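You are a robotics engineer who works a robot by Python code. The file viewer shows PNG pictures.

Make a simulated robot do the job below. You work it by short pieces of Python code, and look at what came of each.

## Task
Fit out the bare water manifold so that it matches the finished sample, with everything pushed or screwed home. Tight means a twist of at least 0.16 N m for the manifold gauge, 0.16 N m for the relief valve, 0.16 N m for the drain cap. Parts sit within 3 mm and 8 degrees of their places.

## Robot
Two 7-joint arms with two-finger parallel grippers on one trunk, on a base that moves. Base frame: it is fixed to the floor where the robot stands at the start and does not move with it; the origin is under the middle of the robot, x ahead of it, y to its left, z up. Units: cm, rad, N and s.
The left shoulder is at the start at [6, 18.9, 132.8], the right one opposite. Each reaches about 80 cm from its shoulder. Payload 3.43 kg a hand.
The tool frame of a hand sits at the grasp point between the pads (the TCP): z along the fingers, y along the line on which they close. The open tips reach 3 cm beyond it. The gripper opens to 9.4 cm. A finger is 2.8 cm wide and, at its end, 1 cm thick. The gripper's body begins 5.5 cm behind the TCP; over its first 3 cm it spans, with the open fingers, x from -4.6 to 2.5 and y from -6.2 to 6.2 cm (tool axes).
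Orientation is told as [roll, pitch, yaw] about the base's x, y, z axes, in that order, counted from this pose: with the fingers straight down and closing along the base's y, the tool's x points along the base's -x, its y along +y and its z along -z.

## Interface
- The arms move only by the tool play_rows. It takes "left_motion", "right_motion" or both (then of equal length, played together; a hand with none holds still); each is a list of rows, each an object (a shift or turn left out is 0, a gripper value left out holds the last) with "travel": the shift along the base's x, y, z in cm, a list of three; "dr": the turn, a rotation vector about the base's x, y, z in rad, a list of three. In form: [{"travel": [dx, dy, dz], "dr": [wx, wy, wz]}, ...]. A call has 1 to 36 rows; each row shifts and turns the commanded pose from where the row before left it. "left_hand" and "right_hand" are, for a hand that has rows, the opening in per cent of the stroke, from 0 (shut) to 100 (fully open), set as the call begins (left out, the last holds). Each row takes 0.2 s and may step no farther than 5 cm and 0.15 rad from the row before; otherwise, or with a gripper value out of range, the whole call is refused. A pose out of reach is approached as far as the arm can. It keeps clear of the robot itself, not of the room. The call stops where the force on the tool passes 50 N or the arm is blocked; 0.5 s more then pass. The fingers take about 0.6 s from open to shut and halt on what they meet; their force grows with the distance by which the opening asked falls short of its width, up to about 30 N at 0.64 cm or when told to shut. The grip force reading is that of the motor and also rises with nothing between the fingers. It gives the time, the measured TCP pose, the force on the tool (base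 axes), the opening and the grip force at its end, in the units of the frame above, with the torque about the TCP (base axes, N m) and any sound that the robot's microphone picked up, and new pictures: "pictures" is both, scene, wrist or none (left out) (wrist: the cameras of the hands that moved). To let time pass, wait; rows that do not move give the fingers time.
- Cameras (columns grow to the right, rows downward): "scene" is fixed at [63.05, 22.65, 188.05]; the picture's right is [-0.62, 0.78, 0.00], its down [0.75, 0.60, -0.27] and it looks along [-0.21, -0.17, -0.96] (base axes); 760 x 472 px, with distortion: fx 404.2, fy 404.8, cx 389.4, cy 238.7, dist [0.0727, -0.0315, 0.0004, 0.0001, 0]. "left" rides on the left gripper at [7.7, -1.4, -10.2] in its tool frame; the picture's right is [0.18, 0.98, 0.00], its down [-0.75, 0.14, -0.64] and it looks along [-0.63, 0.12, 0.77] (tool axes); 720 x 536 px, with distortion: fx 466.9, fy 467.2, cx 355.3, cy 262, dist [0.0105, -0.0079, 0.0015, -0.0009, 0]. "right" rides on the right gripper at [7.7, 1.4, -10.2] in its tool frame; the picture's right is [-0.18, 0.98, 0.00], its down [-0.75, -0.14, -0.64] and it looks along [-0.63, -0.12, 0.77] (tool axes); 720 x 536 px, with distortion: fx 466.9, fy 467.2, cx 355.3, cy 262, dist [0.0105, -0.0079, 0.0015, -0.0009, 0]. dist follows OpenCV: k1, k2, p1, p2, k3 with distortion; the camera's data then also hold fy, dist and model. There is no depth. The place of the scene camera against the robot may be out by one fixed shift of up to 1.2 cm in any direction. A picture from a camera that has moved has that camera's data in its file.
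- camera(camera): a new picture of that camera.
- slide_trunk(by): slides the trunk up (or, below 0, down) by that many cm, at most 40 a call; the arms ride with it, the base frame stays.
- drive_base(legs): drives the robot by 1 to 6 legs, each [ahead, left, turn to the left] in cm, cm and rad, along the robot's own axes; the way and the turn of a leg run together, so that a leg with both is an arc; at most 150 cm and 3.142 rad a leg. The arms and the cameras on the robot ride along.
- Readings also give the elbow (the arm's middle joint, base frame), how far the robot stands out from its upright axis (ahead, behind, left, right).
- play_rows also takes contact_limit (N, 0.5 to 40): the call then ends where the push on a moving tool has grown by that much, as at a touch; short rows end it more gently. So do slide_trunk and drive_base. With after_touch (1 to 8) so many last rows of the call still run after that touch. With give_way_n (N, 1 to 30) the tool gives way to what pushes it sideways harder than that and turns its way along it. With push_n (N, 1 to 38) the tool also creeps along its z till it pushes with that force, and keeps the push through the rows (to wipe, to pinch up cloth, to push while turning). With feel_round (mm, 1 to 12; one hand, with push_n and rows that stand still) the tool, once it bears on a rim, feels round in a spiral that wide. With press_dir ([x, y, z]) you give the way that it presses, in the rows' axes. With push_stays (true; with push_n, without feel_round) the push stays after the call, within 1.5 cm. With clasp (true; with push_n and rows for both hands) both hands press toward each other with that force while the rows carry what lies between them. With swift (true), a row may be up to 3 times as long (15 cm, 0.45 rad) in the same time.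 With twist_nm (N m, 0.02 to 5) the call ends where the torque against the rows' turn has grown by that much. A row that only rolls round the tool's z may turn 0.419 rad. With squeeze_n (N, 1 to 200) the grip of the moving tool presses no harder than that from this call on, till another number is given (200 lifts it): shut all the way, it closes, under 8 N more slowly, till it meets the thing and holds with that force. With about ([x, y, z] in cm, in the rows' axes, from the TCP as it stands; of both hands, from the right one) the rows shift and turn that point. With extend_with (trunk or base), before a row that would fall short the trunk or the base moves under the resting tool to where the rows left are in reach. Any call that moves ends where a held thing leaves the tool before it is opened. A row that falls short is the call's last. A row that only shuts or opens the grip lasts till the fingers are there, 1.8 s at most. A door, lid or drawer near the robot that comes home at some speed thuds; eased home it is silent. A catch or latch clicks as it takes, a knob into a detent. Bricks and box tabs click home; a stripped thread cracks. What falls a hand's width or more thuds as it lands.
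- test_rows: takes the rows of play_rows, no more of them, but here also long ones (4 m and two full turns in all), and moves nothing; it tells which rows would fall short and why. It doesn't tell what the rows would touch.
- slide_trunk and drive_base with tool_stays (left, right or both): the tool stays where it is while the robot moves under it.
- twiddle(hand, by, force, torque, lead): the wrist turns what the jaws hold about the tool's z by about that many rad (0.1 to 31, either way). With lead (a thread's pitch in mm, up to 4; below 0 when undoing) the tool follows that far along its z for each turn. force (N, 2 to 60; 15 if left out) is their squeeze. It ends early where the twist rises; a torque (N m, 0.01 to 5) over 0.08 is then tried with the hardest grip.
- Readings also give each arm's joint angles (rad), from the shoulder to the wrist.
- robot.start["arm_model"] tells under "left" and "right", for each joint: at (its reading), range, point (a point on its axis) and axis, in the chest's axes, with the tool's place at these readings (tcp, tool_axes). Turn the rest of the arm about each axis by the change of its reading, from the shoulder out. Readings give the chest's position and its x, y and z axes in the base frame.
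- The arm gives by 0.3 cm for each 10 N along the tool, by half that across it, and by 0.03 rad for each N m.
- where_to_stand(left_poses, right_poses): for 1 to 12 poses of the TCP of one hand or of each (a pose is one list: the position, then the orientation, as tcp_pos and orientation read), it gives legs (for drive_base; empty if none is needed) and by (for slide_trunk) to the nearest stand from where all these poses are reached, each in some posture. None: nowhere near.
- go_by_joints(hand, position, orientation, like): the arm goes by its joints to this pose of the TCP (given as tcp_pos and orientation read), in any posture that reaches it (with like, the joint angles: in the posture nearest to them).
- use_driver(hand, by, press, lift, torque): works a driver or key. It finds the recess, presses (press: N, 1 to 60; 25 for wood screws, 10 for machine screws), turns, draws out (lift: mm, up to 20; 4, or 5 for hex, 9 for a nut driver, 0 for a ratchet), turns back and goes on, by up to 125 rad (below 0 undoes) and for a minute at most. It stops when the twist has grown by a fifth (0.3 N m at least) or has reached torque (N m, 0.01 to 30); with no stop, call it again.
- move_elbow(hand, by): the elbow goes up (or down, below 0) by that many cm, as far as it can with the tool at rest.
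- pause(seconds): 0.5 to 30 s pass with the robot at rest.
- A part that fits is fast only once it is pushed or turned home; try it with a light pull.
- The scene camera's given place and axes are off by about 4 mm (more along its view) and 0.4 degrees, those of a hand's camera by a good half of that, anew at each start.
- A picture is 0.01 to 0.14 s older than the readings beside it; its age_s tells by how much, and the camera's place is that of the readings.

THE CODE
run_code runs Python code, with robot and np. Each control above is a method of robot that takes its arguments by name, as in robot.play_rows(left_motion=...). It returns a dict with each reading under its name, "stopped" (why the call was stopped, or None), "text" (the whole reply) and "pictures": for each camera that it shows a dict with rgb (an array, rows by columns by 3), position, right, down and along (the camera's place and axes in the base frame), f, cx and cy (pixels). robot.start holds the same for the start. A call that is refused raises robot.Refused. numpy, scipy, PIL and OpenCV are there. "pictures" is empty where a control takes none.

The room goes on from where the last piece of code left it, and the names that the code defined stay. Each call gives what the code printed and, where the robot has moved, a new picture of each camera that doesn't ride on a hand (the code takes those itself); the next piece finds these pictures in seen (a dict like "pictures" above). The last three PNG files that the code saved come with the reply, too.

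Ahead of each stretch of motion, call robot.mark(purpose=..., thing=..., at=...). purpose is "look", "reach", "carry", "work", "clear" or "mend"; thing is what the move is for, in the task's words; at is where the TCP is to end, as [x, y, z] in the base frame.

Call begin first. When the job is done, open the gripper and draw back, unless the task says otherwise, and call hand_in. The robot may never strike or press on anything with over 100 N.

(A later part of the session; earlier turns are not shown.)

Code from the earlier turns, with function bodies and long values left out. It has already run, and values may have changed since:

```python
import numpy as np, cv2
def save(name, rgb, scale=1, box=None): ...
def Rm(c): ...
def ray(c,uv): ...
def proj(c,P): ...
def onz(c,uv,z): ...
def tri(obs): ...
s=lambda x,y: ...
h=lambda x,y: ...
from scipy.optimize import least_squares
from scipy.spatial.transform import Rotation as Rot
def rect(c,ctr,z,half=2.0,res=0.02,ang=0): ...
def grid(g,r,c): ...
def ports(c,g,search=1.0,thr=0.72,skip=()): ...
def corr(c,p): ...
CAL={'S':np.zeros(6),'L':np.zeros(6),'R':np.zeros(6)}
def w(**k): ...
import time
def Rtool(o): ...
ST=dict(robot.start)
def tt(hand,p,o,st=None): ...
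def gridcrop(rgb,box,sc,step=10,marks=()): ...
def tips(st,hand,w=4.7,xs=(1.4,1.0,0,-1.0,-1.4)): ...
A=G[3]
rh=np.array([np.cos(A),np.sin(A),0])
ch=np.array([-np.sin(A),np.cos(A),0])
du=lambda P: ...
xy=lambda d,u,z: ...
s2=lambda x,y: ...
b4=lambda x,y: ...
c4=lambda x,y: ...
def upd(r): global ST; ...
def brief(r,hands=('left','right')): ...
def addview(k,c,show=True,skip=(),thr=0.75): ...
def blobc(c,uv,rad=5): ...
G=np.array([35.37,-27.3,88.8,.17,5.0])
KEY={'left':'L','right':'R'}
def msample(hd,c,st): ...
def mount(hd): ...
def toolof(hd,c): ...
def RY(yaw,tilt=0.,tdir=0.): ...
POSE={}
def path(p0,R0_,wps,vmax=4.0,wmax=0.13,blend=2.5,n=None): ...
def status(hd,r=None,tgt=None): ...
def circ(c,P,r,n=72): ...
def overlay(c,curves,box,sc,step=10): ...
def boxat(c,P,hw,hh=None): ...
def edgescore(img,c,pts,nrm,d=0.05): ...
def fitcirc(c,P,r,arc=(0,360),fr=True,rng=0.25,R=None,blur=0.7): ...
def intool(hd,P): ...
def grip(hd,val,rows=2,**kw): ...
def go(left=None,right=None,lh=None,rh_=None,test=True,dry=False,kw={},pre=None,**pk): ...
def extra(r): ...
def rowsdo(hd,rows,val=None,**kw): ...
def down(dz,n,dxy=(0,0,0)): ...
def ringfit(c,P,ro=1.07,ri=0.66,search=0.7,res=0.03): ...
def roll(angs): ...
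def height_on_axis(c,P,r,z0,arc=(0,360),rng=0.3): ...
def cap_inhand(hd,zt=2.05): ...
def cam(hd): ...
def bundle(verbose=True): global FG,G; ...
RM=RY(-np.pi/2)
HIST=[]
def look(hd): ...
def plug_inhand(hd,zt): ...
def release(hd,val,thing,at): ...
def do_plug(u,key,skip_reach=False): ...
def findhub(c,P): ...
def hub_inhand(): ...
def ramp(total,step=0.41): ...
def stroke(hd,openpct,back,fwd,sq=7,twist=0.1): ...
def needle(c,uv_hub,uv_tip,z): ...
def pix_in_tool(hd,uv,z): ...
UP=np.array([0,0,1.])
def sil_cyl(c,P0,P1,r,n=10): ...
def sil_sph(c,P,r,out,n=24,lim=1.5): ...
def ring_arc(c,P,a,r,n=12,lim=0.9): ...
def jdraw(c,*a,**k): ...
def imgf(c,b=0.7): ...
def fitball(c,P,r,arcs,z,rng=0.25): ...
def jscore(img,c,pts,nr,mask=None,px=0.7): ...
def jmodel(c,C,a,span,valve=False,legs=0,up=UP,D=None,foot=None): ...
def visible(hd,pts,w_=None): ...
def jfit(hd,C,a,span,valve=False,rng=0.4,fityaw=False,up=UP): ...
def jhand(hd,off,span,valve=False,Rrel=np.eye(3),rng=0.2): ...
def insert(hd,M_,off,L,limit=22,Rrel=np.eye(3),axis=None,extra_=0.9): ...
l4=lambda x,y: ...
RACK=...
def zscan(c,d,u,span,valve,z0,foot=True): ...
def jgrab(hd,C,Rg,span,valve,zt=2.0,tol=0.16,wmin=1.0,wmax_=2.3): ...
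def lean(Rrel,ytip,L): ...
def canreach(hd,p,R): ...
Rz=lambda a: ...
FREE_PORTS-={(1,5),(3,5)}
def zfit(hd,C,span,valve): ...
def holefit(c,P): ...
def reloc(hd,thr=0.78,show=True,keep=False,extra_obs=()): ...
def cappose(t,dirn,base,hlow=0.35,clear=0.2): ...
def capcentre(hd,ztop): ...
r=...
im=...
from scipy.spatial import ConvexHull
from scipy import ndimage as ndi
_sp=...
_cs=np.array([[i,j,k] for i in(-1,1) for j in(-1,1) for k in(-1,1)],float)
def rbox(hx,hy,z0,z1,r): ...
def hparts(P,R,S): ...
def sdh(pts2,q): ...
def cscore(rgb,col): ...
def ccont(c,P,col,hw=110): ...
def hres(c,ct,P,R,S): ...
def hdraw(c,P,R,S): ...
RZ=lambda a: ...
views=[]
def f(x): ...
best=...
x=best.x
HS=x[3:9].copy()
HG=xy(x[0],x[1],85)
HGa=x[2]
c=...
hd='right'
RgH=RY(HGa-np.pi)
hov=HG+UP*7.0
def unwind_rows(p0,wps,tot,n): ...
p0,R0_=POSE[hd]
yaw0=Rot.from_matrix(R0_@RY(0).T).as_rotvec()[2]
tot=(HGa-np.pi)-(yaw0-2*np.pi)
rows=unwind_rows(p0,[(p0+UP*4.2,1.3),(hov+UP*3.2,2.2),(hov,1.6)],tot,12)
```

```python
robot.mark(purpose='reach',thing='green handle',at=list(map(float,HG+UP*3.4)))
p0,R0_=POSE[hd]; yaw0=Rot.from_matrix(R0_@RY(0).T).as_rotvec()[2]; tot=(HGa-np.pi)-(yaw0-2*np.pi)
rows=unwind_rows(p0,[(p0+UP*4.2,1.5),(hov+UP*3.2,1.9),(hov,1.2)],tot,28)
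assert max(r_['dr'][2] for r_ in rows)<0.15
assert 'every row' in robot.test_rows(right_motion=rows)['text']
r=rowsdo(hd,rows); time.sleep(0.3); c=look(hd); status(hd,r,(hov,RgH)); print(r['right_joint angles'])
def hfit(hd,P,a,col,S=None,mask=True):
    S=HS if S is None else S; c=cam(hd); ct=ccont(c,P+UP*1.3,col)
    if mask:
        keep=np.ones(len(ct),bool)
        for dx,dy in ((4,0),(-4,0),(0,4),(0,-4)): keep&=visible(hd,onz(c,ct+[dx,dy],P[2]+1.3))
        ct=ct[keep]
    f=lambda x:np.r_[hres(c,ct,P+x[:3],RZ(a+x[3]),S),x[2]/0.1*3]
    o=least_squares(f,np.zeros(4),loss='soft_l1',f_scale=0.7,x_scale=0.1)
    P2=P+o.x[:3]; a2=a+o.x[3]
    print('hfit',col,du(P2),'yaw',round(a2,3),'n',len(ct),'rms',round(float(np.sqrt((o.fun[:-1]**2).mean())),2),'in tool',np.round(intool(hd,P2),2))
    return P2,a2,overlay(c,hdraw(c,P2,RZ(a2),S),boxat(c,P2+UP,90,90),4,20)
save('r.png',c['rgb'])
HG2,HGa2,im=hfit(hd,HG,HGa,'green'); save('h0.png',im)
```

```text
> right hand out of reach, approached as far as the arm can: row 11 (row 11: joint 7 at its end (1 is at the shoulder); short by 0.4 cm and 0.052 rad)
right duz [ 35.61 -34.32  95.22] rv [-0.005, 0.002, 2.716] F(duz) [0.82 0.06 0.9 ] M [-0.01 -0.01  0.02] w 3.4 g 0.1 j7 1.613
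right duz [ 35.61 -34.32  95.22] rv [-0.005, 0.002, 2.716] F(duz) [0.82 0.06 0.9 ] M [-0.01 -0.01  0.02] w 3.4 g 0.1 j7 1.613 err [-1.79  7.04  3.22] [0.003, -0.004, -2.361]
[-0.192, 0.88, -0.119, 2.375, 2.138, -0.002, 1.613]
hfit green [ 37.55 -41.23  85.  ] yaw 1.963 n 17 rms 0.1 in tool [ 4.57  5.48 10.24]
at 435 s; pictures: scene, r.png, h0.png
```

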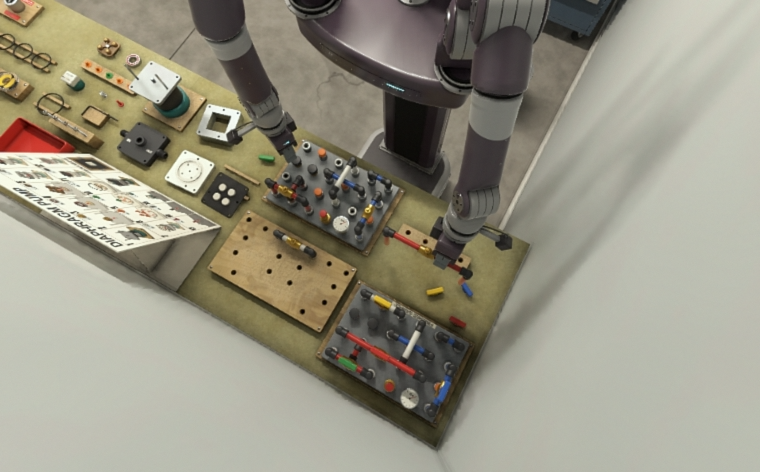

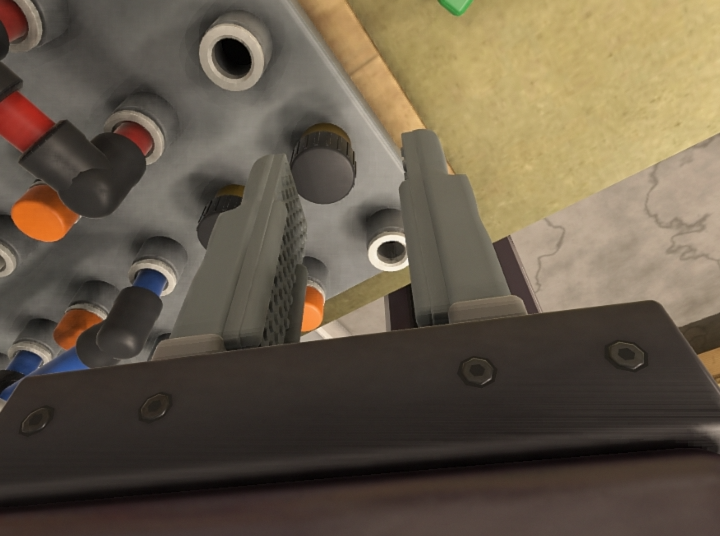

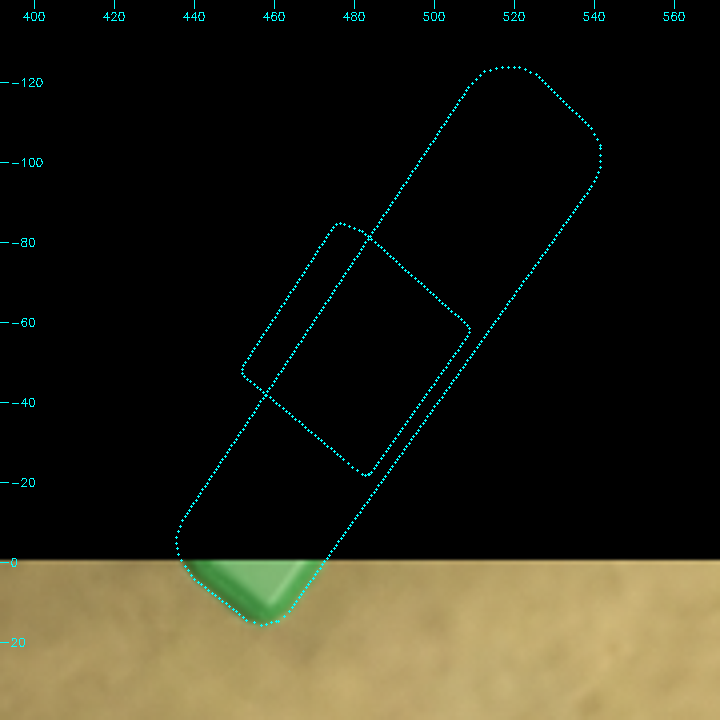

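```python
def FK(hd,q,allpts=False):
    m=robot.start['arm_model'][hd]; T=np.eye(4); pts=[]
    for a0,pt,ax,qq in zip(m['at'],m['point'],m['axis'],q):
        ax=np.array(ax)/np.linalg.norm(ax); pt=np.array(pt); pts.append(T[:3,:3]@pt+T[:3,3])
        Rr=Rot.from_rotvec(ax*(qq-a0)).as_matrix(); M_=np.eye(4); M_[:3,:3]=Rr; M_[:3,3]=pt-Rr@pt; T=T@M_
    Cp=np.array(ST['chest position']); CR=np.array(ST['chest axes']).T
    p=Cp+CR@(T[:3,:3]@np.array(m['tcp'])+T[:3,3]); R=CR@T[:3,:3]@np.array(m['tool_axes']).T
    return (p,R,[Cp+CR@x for x in pts]) if allpts else (p,R)
print([k for k in ST.keys()])
q0=np.array(ST['right_joint angles']); p,R=FK('right',q0); print(du(p),du(POSE['right'][0]),Rot.from_matrix(R@POSE['right'][1].T).as_rotvec())
def IK(hd,p,R,like,w=(1,1,1,1,5,3,1)):
    f=lambda q:np.r_[(FK(hd,q)[0]-p)*10,Rot.from_matrix(FK(hd,q)[1]@R.T).as_rotvec()*300,(q-like)*np.array(w)*0.3]
    return least_squares(f,np.array(like,float)).x
hov2=HG+UP*8.0
q1=IK('right',hov2,RgH,np.array([-0.45,0.6,0.3,2.0,0,0.2,1.4])); print(np.round(q1,3))
for t in np.linspace(0,1,9):
    p,R=FK('right',q0+(q1-q0)*t); print(round(t,2),du(p),'tip',du(p+R[:,2]*3),'cam',du(p+R@np.array([7.7,1.4,-10.2])),'tilt',round(float(np.arccos(-R[2,2])),3))
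```

```text
['stopped', 'text', 'time_s', 'left_tcp_pos', 'left_orientation', 'left_force', 'left_moment', 'left_width', 'left_finger_force', 'left_joint angles', 'left_elbow', 'right_tcp_pos', 'right_orientation', 'right_force', 'right_moment', 'right_width', 'right_finger_force', 'right_joint angles', 'right_elbow', 'trunk travel left (down, up)', 'robot x, y, heading', 'stands out', 'chest position', 'chest axes', 'pictures', 'arm_model', 'left_mean force', 'right_mean force', "left joints allow a turn about the tool's z of", 'stopped in row 6 (left hand)', 'fingers rolled', 'strokes', 'stopped in row 8 (left hand)', 'heard', 'stopped in row 10 (left hand)', 'stopped in row 11 (left hand)', "right joints allow a turn about the tool's z of", 'stopped in row 7 (right hand)', 'stopped in row 17 (right hand)', 'stopped in row 12 (right hand)', 'stopped in row 12 (left hand)', 'right hand out of reach, approached as far as the arm can', 'stopped in row 5 (right hand)', 'stopped in row 15 (right hand)']
[ 35.4  -34.45  95.34] [ 35.61 -34.32  95.22] [ 0. -0. -0.]
[0.04 0.63 0.51 1.92 0.01 0.09 1.14]
0.0 [ 35.4  -34.45  95.34] tip [ 35.42 -34.45  92.34] cam [ 41.79 -38.89 105.58] tilt 0.004
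0.12 [ 36.15 -34.99  95.14] tip [ 36.2  -34.96  92.14] cam [ 43.43 -37.49 105.44] tilt 0.02
0.25 [ 36.73 -35.57  94.91] tip [ 36.8  -35.5   91.91] cam [ 44.31 -35.92 105.29] tilt 0.033
0.38 [ 37.14 -36.22  94.66] tip [ 37.22 -36.12  91.66] cam [ 44.39 -34.39 105.11] tilt 0.041
0.5 [ 37.39 -36.97  94.37] tip [ 37.46 -36.85  91.38] cam [ 43.71 -33.1  104.88] tilt 0.045
0.62 [ 37.51 -37.85  94.07] tip [ 37.56 -37.73  91.07] cam [ 42.36 -32.26 104.58] tilt 0.043
0.75 [ 37.52 -38.87  93.73] tip [ 37.55 -38.77  90.73] cam [ 40.49 -32.01 104.19] tilt 0.034
0.88 [ 37.47 -40.05  93.37] tip [ 37.49 -39.99  90.37] cam [ 38.28 -32.47 103.73] tilt 0.02
code101:17: RuntimeWarning: invalid value encountered in arccos
  p,R=FK('right',q0+(q1-q0)*t); print(round(t,2),du(p),'tip',du(p+R[:,2]*3),'cam',du(p+R@np.array([7.7,1.4,-10.2])),'tilt',round(float(np.arccos(-R[2,2])),3))
1.0 [ 37.4  -41.36  93.  ] tip [ 37.4  -41.36  90.  ] cam [ 35.96 -33.67 103.2 ] tilt nan
at 435 s; pictures: none, as the robot has not moved
```

```python
def ori(R): return Rot.from_matrix(R@np.diag([-1.,1,-1])).as_euler('xyz').tolist()
robot.mark(purpose='reach',thing='green handle',at=list(map(float,HG+UP*3.4)))
r=upd(robot.go_by_joints(hand='right',position=hov2.tolist(),orientation=ori(RgH),like=[0.04,0.6,0.56,1.88,0.0,0.1,1.14])); extra(r)
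time.sleep(0.3); c=look(hd); status(hd,r,(hov2,RgH)); print(r['right_joint angles'])
save('r.png',c['rgb'])
HG2,HGa2,im=hfit(hd,HG,HGa,'green'); save('h0.png',im)
```

```text
right duz [ 37.49 -41.39  93.14] rv [0.001, -0.001, -1.207] F(duz) [ 0.36 -0.26  0.  ] M [0.02 0.09 0.01] w 3.4 g 0.1 j7 1.127 err [ 0.09 -0.02  0.14] [0.001, -0.001, -0.001]
[0.044, 0.794, -0.019, 2.274, 0.026, 0.091, 1.127]
hfit green [ 37.58 -41.46  84.99] yaw 1.937 n 174 rms 0.46 in tool [-0.1   0.04  8.15]
at 438 s; pictures: scene, r.png, h0.png
```

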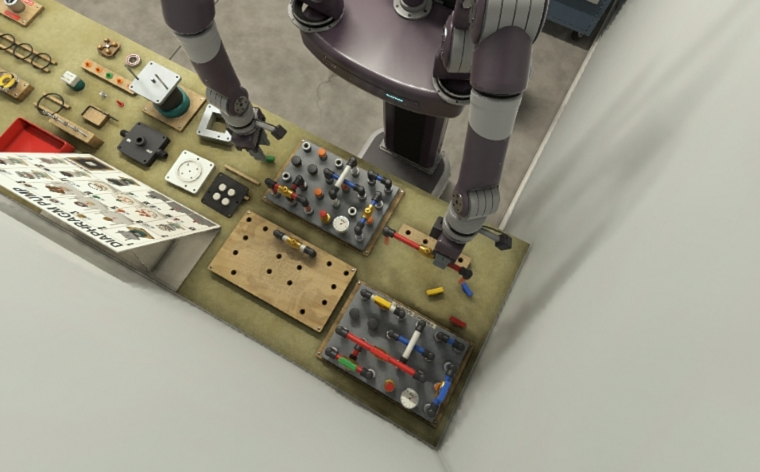

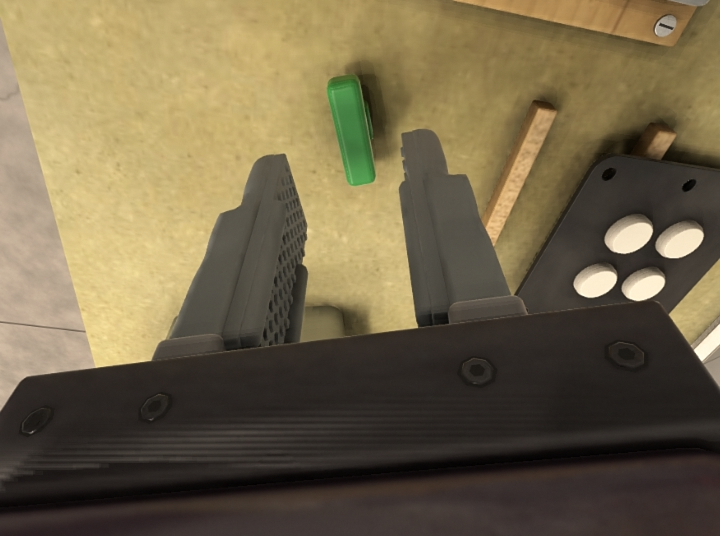

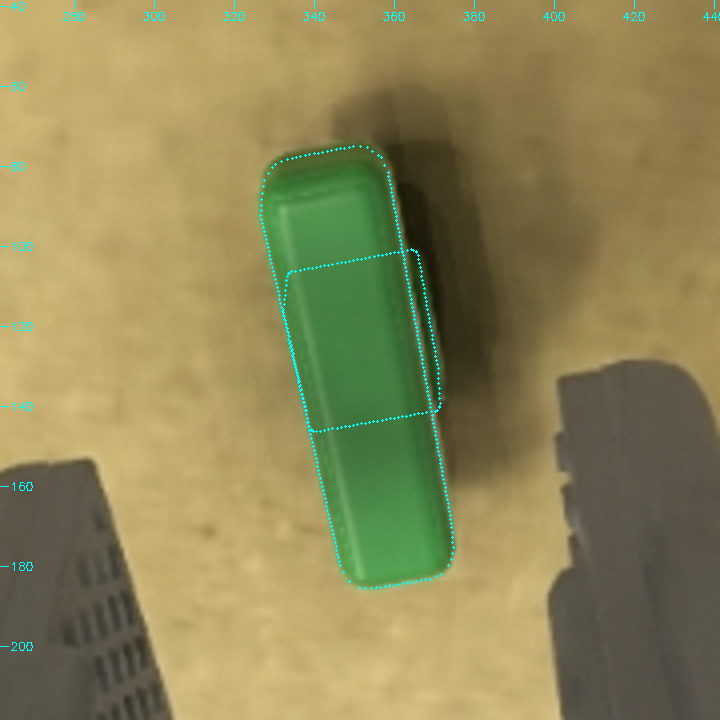

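```python
def hinhand(hd,o,col,S=None,zfix=0.1):
    """pose of the held handle in the tool frame: o = hub-bottom centre; returns o, Rrel"""
    S=HS if S is None else S; c=cam(hd); p,R=POSE[hd]; B0=np.diag([1.,-1,-1])
    ct=ccont(c,p+R@(o-[0,0,1.3]),col)
    f=lambda x:np.r_[hres(c,ct,p+R@(o+x[:3]),R@Rot.from_rotvec(x[3:]).as_matrix()@B0,S),x[2]/zfix*2,x[3]/0.02*2,x[4]/0.02*2]
    ol=least_squares(f,np.zeros(6),loss='cauchy',f_scale=0.7,x_scale=[.1,.1,.1,.03,.03,.03])
    o2=o+ol.x[:3]; Rr=Rot.from_rotvec(ol.x[3:]).as_matrix()@B0
    print('in hand',np.round(o2,2),'rot',np.round(ol.x[3:],3),'med res',round(float(np.median(np.abs(ol.fun[:-3]))),2))
    return o2,Rr,overlay(c,hdraw(c,p+R@o2,R@Rr,S),boxat(c,p+R@(o2-[0,0,1.3]),100,100),4,20)
def hgrab(hd,P,a,col,Rg,zt=3.45):
    go(**{hd:[(P+UP*zt,Rg,1.6)]},**{'lh' if hd=='left' else 'rh_':26})
    P2,a2,im=hfit(hd,P,a,col); o=intool(hd,P2)
    assert abs(o[1])<0.3 and abs(o[0])<0.4
    r=grip(hd,0,rows=1,squeeze_n=200); assert 0.7<r[hd+'_width']<1.45
    return o,im
o,im=hgrab(hd,HG2,HGa2,'green',RY(HGa2-np.pi)); save('h0.png',im)
HO,HR,im=hinhand(hd,o,'green'); save('h1.png',im)
```

```text
right duz [ 37.52 -41.41  88.21] rv [-0.003, 0.002, -1.207] F(duz) [ 0.08  0.49 -0.4 ] M [ 0.    0.02 -0.02] w 2.44 g 0.0 j7 1.107 err [-0.06  0.05 -0.23] [-0.001, 0.003, -0.003]
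hfit green [ 37.4  -41.35  84.89] yaw 1.942 n 190 rms 1.29 in tool [ 0.1  -0.08  3.32]
right duz [ 37.48 -41.41  88.37] rv [-0.0, 0.003, -1.205] F(duz) [ 0.2  -0.03  0.7 ] M [-0.01  0.02 -0.02] w 1.32 g 30.2 j7 1.105
in hand [ 0.36 -0.04  3.06] rot [0.07 0.07 0.  ] med res 0.7
at 440 s; pictures: scene, h0.png, h1.png
```

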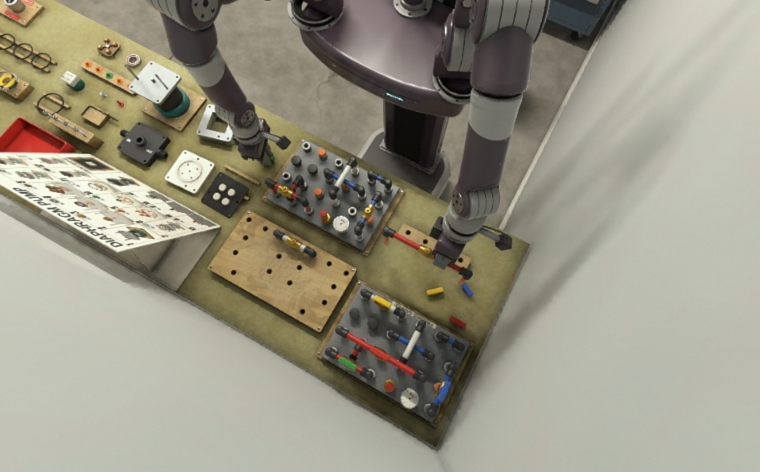

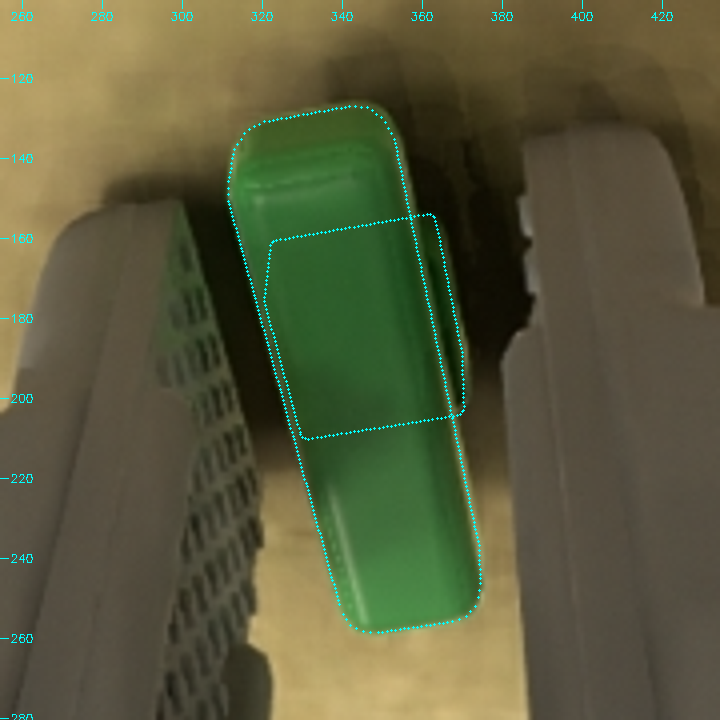

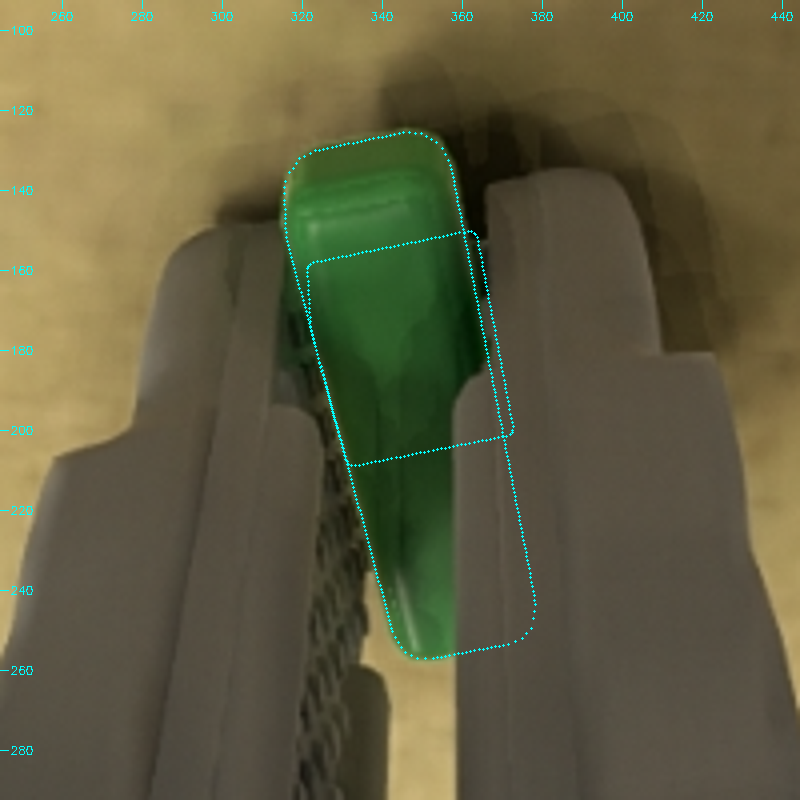

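```python
def hinhand(hd,o,col,S=None,free=(0,1,5),show=True):
    """held handle in the tool frame: o = hub-bottom centre; only the two bar ends are used"""
    S=HS if S is None else S; c=cam(hd); p,R=POSE[hd]; B0=np.diag([1.,-1,-1])
    ct=ccont(c,p+R@(o-[0,0,1.3]),col)
    # tool x of each contour point at bar mid height
    v=ray(c,ct)@R; oc=R.T@(c['position']-p); q=oc+v*((o[2]-1.35-oc[2])/v[:,2])[:,None]
    side=np.sign(oc[1])
    keep=(q[:,0]-o[0]>1.55)|((q[:,0]-o[0]<-1.9)&(q[:,1]*side<-0.12))
    ct=ct[keep]; free=list(free)
    def full(x): y=np.zeros(6); y[free]=x; return y
    def f(x):
        y=full(x); return np.r_[hres(c,ct,p+R@(o+y[:3]),R@Rot.from_rotvec(y[3:]).as_matrix()@B0,S),y[2]/0.1*2,y[3]/0.02*2,y[4]/0.02*2,y[5]/0.03*2]
    ol=least_squares(f,np.zeros(len(free)),loss='soft_l1',f_scale=0.7,x_scale=0.05); y=full(ol.x)
    o2=o+y[:3]; Rr=Rot.from_rotvec(y[3:]).as_matrix()@B0
    if show: print('in hand',np.round(o2,2),'rot',np.round(y[3:],3),'n',len(ct),'med res',round(float(np.median(np.abs(ol.fun[:-4]))),2))
    im=overlay(c,hdraw(c,p+R@o2,R@Rr,S),boxat(c,p+R@(o2-[0,0,1.3]),100,100),4,20)
    return o2,Rr,im
HO,HR,im=hinhand(hd,np.array([0.1,0,3.32]),'green')
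ST1=grid(G,3,1)+UP*(5.9+2.3); print(du(ST1))
robot.mark(purpose='carry',thing='green handle',at=list(map(float,ST1+UP*(3.32-0.95))))
p0=POSE[hd][0]; hovS=ST1+UP*(3.32+1.5)-ch*2.0
r=go(right=[(p0+UP*5,POSE[hd][1],2.5),(xy(41.5,-37,102.3),RY(-1.45),3.5),(hovS,RM,2.5)])
c=reloc(hd); save('r.png',c['rgb'])
HO,HR,im=hinhand(hd,HO,'green'); save('h1.png',im)
sq=lambda P,h=0.3:[proj(c,np.concatenate([np.linspace(P+rh*a[0]*h+ch*a[1]*h,P+rh*b[0]*h+ch*b[1]*h,12) for a,b in (((1,1),(1,-1)),((1,-1),(-1,-1)),((-1,-1),(-1,1)),((-1,1),(1,1)))]))]
save('h0.png',overlay(c,sq(ST1)+sq(ST1-UP*0.95),boxat(c,ST1,50,50),8,10))
```

```text
in hand [0.12 0.03 3.32] rot [ 0.  0. -0.] n 64 med res 0.27
[ 45.15 -27.79  97.25]
right duz [ 45.17 -29.62 102.03] rv [0.001, -0.001, -1.566] F(duz) [-0.87  0.25  0.8 ] M [-0.02 -0.02  0.03] w 1.32 g 30.0 j7 1.819 err [ 0.01  0.17 -0.03] [-0.0, -0.002, 0.005]
reloc [(0, 0), (2, 0), 'h0', 'h1', 'h5'] shift [ 0.08 -0.05  0.04] res [0.1 0.1 0.3 0.3 0.8]
in hand [0.13 0.01 3.32] rot [ 0.    0.   -0.01] n 63 med res 0.32
at 443 s; pictures: scene, r.png, h1.png, h0.png
```

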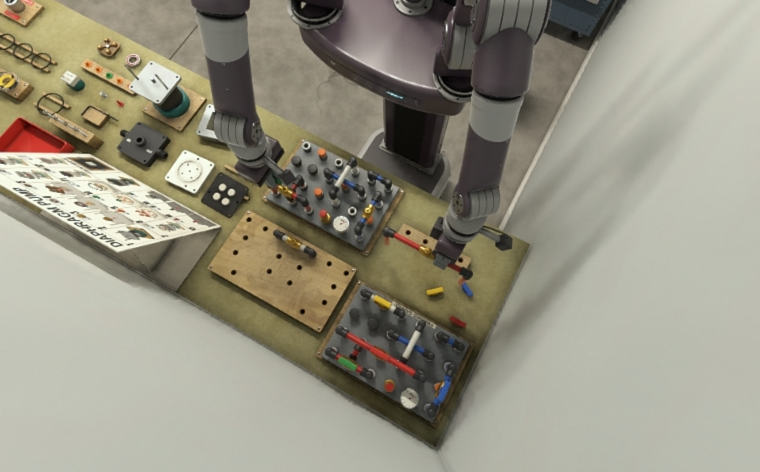

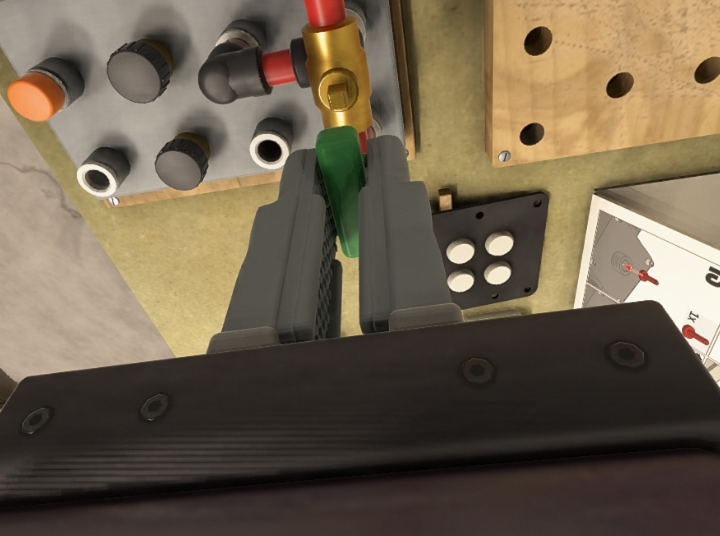

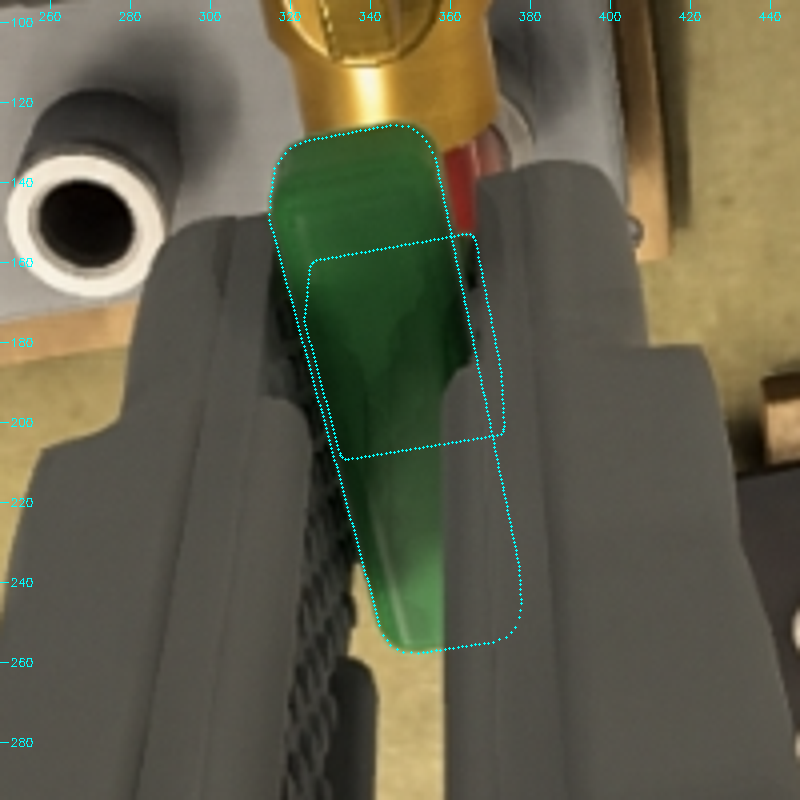

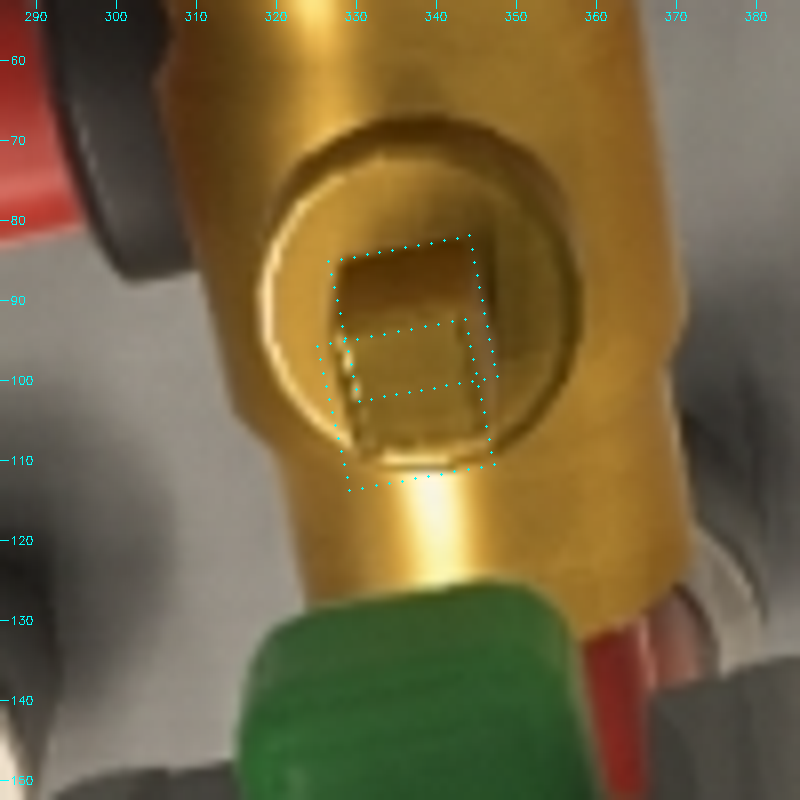

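```python
def hinsert(hd,B_,o,limit=20,extra_=0.9,useloc=True):
    """B_: centre of the boss top; o: hub bottom in tool"""
    p,R=POSE[hd]; tip=p+R@o; e=B_-tip; h0=-e[2]; e[2]=0
    print('to go',du(e),'height',round(h0,2)); assert np.linalg.norm(e)<0.5
    rows=down(max(h0-1.05,0.1),2,e)+down(min(h0,1.05)+extra_,9)
    r=rowsdo(hd,rows,contact_limit=limit)
    c=reloc(hd) if useloc else cam(hd); p,R=POSE[hd]; print('hub',du(p+R@o),'above boss',round((p+R@o)[2]-B_[2],2)); return r
B1=grid(G,3,1)+UP*(5.9+1.35)+rh*0.03
r=go(right=[(B1+UP*1.55-RM@HO,RM,1.0)]); c=reloc(hd); print('hub',du(POSE[hd][0]+POSE[hd][1]@HO-B1))
robot.mark(purpose='work',thing='green handle',at=list(map(float,B1-RM@HO)))
r=hinsert(hd,B1,HO)
HO2,HR2,im=hinhand(hd,HO,'green'); save('h1.png',im); save('r.png',cam(hd)['rgb'])
```

```text
right duz [ 45.06 -28.   101.14] rv [-0.004, 0.001, -1.576] F(duz) [ 0.01 -0.51  0.7 ] M [-0.03 -0.04  0.02] w 1.32 g 30.1 j7 1.873 err [-0.11 -0.08 -0.03] [-0.002, 0.003, -0.005]
reloc [(0, 0), 'h0', 'h1', 'h5'] shift [ 0.06  0.01 -0.08] res [0.2 0.2 0.2 0.6]
hub [-0.06 -0.07  1.44]
to go [0.06 0.07 0.  ] height 1.44
  > heard: snap
  > stopped in row 11 (right hand): the force on the tool changed by as much as was asked; the commanded pose now lies on the row's line, as far along as the tool got
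right duz [ 45.17 -27.82  99.69] rv [-0.004, 0.003, -1.575] F(duz) [-2.29  2.02  3.6 ] M [ 0.04  0.02 -0.02] w 1.32 g 29.8 j7 1.868
reloc [(0, 0), 'h0', 'h1', 'h5'] shift [ 0.03 -0.05  0.  ] res [0.1 0.2 0.2 0.8]
hub [ 45.2  -27.75  96.37] above boss 0.08
in hand [0.13 0.01 3.32] rot [ 0.    0.   -0.01] n 62 med res 0.26
at 447 s; pictures: scene, h1.png, r.png
```

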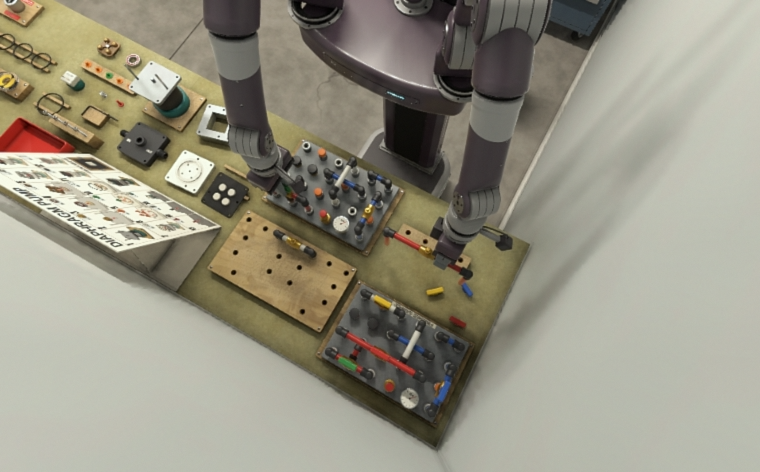

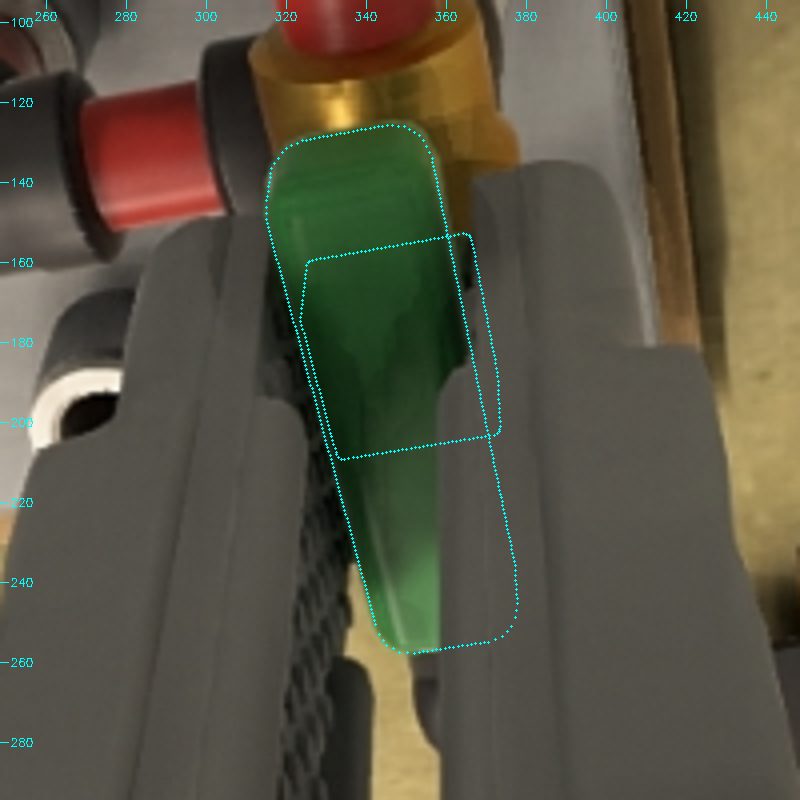

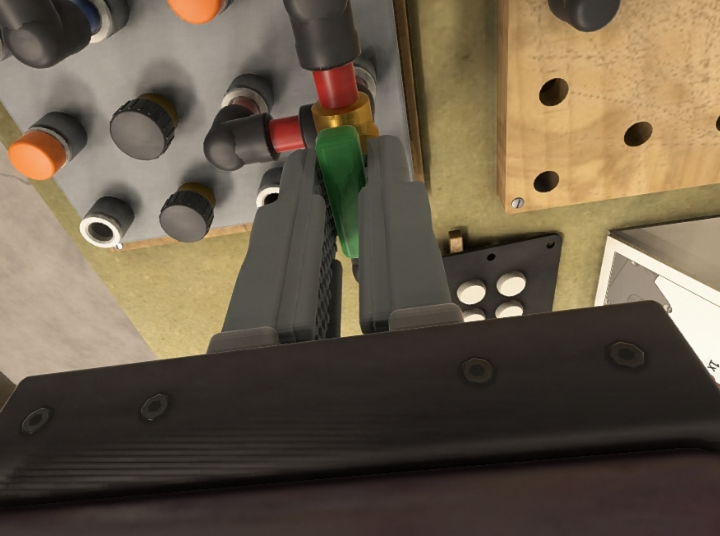

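```python
print(RACK)
p0=POSE[hd][0]
release(hd,33,'green handle',p0+UP*3)
CW=xy(54.57,-20.75,90.1)
robot.mark(purpose='reach',thing='white valve bridge',at=list(map(float,CW+UP*2.1)))
p0=POSE[hd][0]
r=go(right=[(p0+UP*3.3,RM,2.0),(CW+UP*11.5-ch*1.5,RM,3.5),(CW+UP*6.2,RM,2.5)])
c=reloc(hd); C2,a_,sc,pts=jfit(hd,CW,ch,10,True,rng=0.5); print(du(C2),du(a_) if np.ndim(a_) else a_,sc,intool(hd,C2))
save('r.png',overlay(c,[pts],(150,0,600,400),2,20))
```

```text
{'white valve': (54.57, -20.75, 90.1, 10, True), 'red short': (54.57, -8.7, 90.1, 5, False), 'red valve': (58.94, -28.35, 92.78, 10, True), 'blue plain': (58.94, -12.2, 90.1, 10, False), 'white plain': (63.32, -28.35, 92.78, 10, False), 'blue valve': (63.32, -12.2, 92.78, 10, True), 'red long': (67.72, -20.78, 95.43, 20, True)}
right duz [ 45.17 -27.95  99.72] rv [-0.005, 0.003, -1.575] F(duz) [ 0.18 -0.13 -0.1 ] M [0.   0.   0.02] w 3.12 g 0.1 j7 1.869
right duz [ 54.63 -20.72  96.12] rv [0.003, -0.0, -1.567] F(duz) [-0.21 -0.06 -0.1 ] M [ 0.03  0.02 -0.03] w 3.12 g 0.1 j7 1.941 err [ 0.06  0.03 -0.18] [0.002, -0.002, 0.004]
reloc ['h8'] shift [ 0.03 -0.08  0.05] res [0.4]
[ 54.54 -20.82  90.1 ] [-0.  1.  0.] 19.808801651000977 [-0.03 -0.15  6.07]
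at 450 s; pictures: scene, r.png
```

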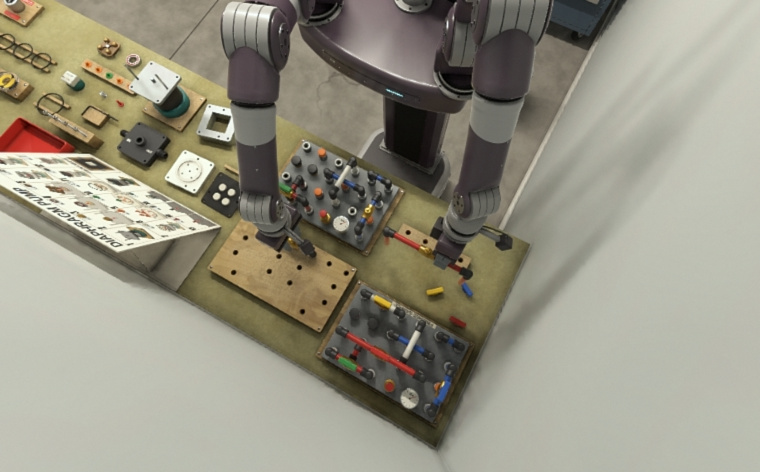

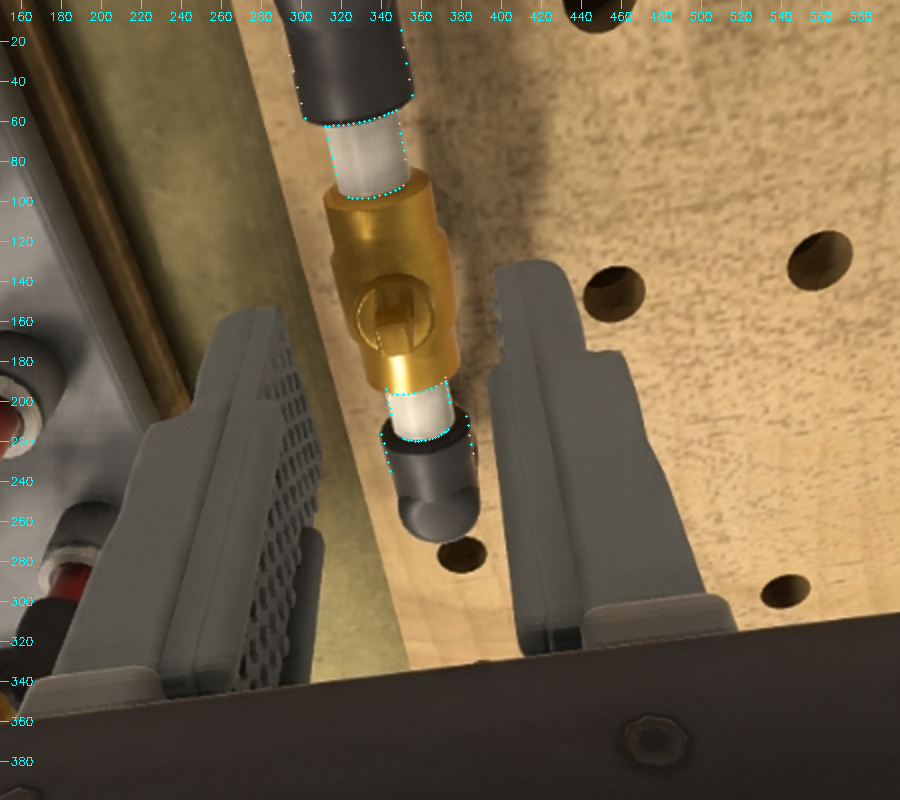

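```python
JO,im,Rrel=jgrab(hd,C2,RM,10,True,zt=2.1); save('h0.png',im)
oy=JO[1]
c=reloc(hd,show=False); C3,a3,sc,pts=jfit(hd,POSE[hd][0]+POSE[hd][1]@JO,ch,10,True,rng=0.3); print('after',intool(hd,C3),sc, np.round(Rot.from_matrix(Rrel).as_rotvec(),4))
save('h1.png',overlay(c,[pts],(250,0,470,330),3,20))
```

```text
right duz [ 54.47 -20.75  92.31] rv [-0.003, 0.002, -1.574] F(duz) [ 0.66  0.29 -0.1 ] M [ 0.02  0.01 -0.04] w 3.12 g 0.1 j7 1.95 err [-0.06  0.07  0.11] [-0.001, 0.003, -0.003]
reloc ['h8'] shift [-0.05 -0.08  0.02] res [0.3]
pre-grasp [ 54.44 -20.82  90.1 ] [0.01 0.02 2.23] 14.3
right duz [ 54.37 -20.76  92.3 ] rv [-0.003, 0.004, -1.575] F(duz) [ 0.56  0.31 -0.2 ] M [-0.01  0.03  0.04] w 1.95 g 30.1 j7 1.95
after [ 0.06 -0.05  2.23] 15.79786491394043 [-0.  0. -0.]
at 451 s; pictures: scene, h0.png, h1.png
```

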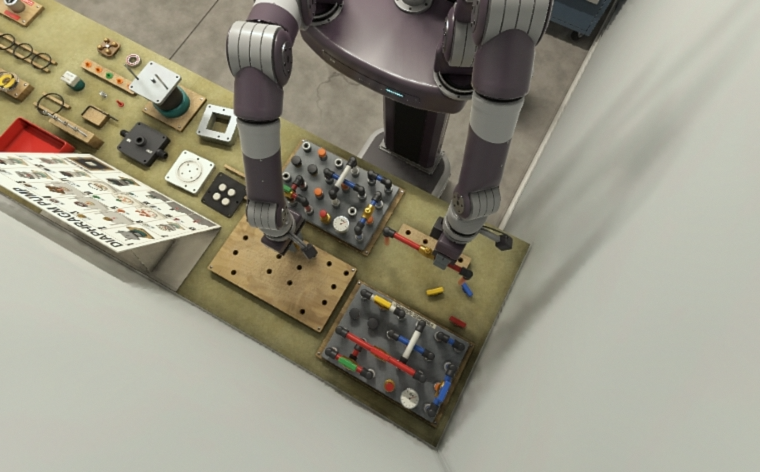

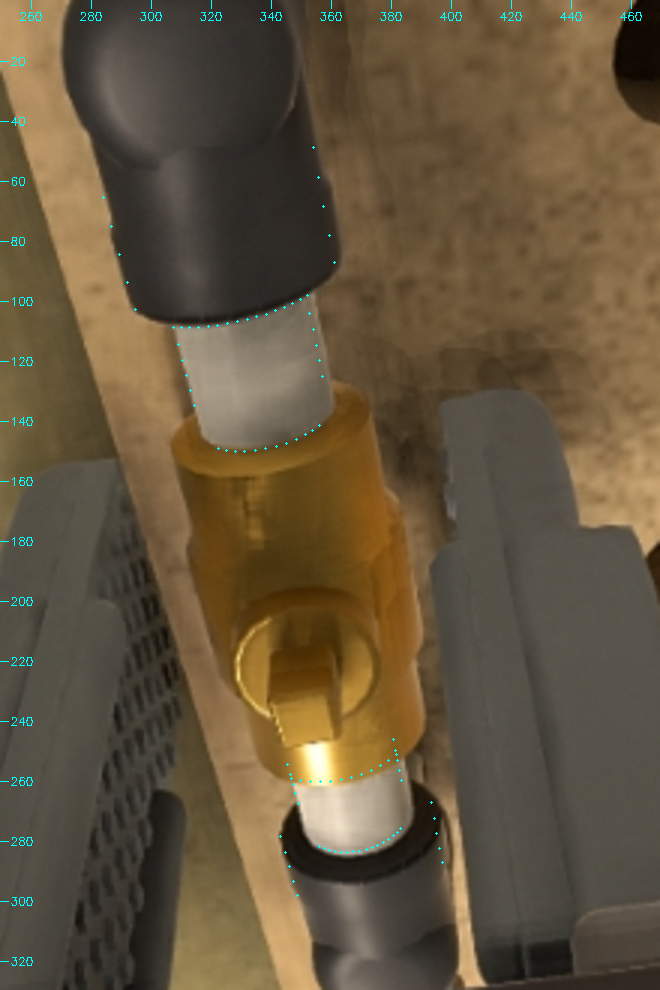

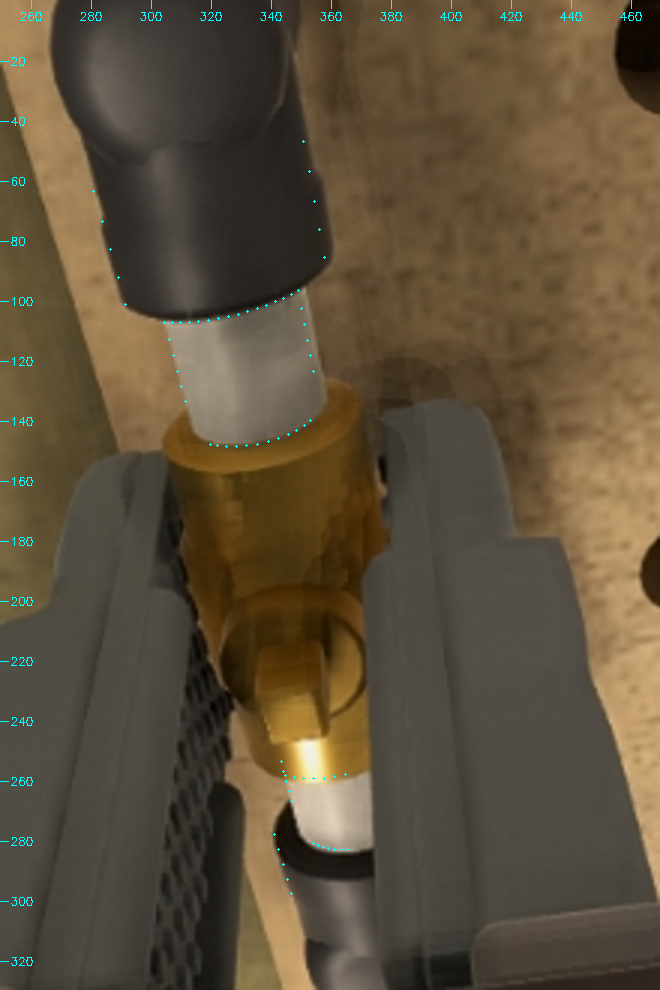

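```python
JO=np.array([0.05,-0.04,2.23]); Lw=4.7; Rrel2=lean(Rrel,0.04,Lw)
M_=grid(G,0,1); tipT=JO+Rrel2[:,2]*Lw; print(tipT)
hovW=M_+UP*1.1-RM@tipT
robot.mark(purpose='carry',thing='white valve bridge',at=list(map(float,M_+UP*(3.25+2.23))))
p0,R0_=POSE[hd]
r=go(right=[(p0+UP*3.5,R0_,1.6),(xy(53.5,-21.2,105.0),RM,4.0),(xy(48,-23,107.2),RM,4.0),(xy(38,-26,106.8),RM,4.2),(hovW+UP*6,RM,4.0),(hovW,RM,2.2)])
c=reloc(hd); p,R=POSE[hd]
C3,a3,sc,pts=jfit(hd,p+R@JO,ch,10,True,rng=0.2,fityaw=True); print('in hand',intool(hd,C3),np.round(R.T@a3,4),sc,'tips',du(p+R@tipT-M_))
save('r.png',overlay(c,[pts]+[proj(c,circ(grid(G,a,b),0.6)) for a,b in FREE_PORTS],(0,0,720,400),2,40))
```

```text
[0.05 0.01 6.93]
right duz [ 30.19 -27.59  96.96] rv [0.002, -0.003, -1.565] F(duz) [-0.01  0.51  0.1 ] M [-0.01 -0.01 -0.02] w 1.95 g 30.1 j7 2.082 err [ 0.03  0.25 -0.12] [-0.001, -0.003, 0.006]
reloc [(2, 0)] shift [ 0.02 -0.03  0.03] res [0.]
in hand [ 0.07 -0.05  2.23] [ 1.  0. -0.] 15.900609970092773 tips [0.07 0.21 1.01]
Traceback (most recent call last):
  File "code108", line 9, in <module>
    save('r.png',overlay(c,[pts]+[proj(c,circ(grid(G,a,b),0.6)) for a,b in FREE_PORTS],(0,0,720,400),2,40))
                                         ~~~~^^^^^^^^^^^^^^^^^
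TypeError: circ() missing 1 required positional argument: 'r'
at 455 s; pictures: scene
```

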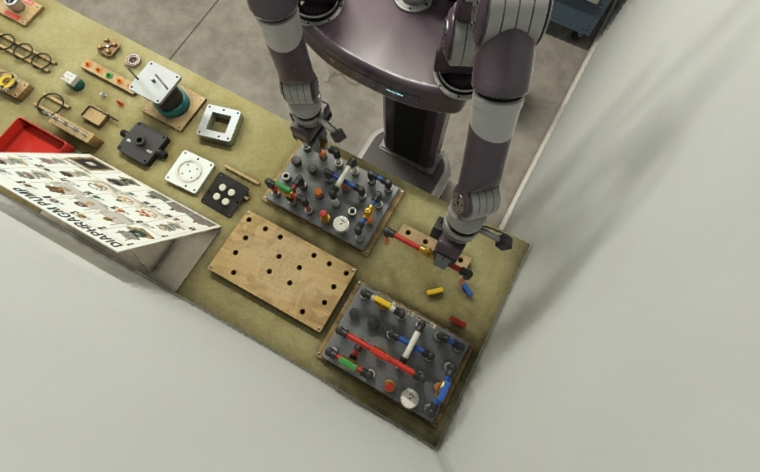

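```python
cv=[pts]+[circ(c,grid(G,a,b),1.1) for a,b in FREE_PORTS]+[circ(c,grid(G,a,b),0.6) for a,b in FREE_PORTS]
save('r.png',overlay(c,cv,(0,0,720,400),2,40))
```

```text
at 455 s; pictures: r.png
```

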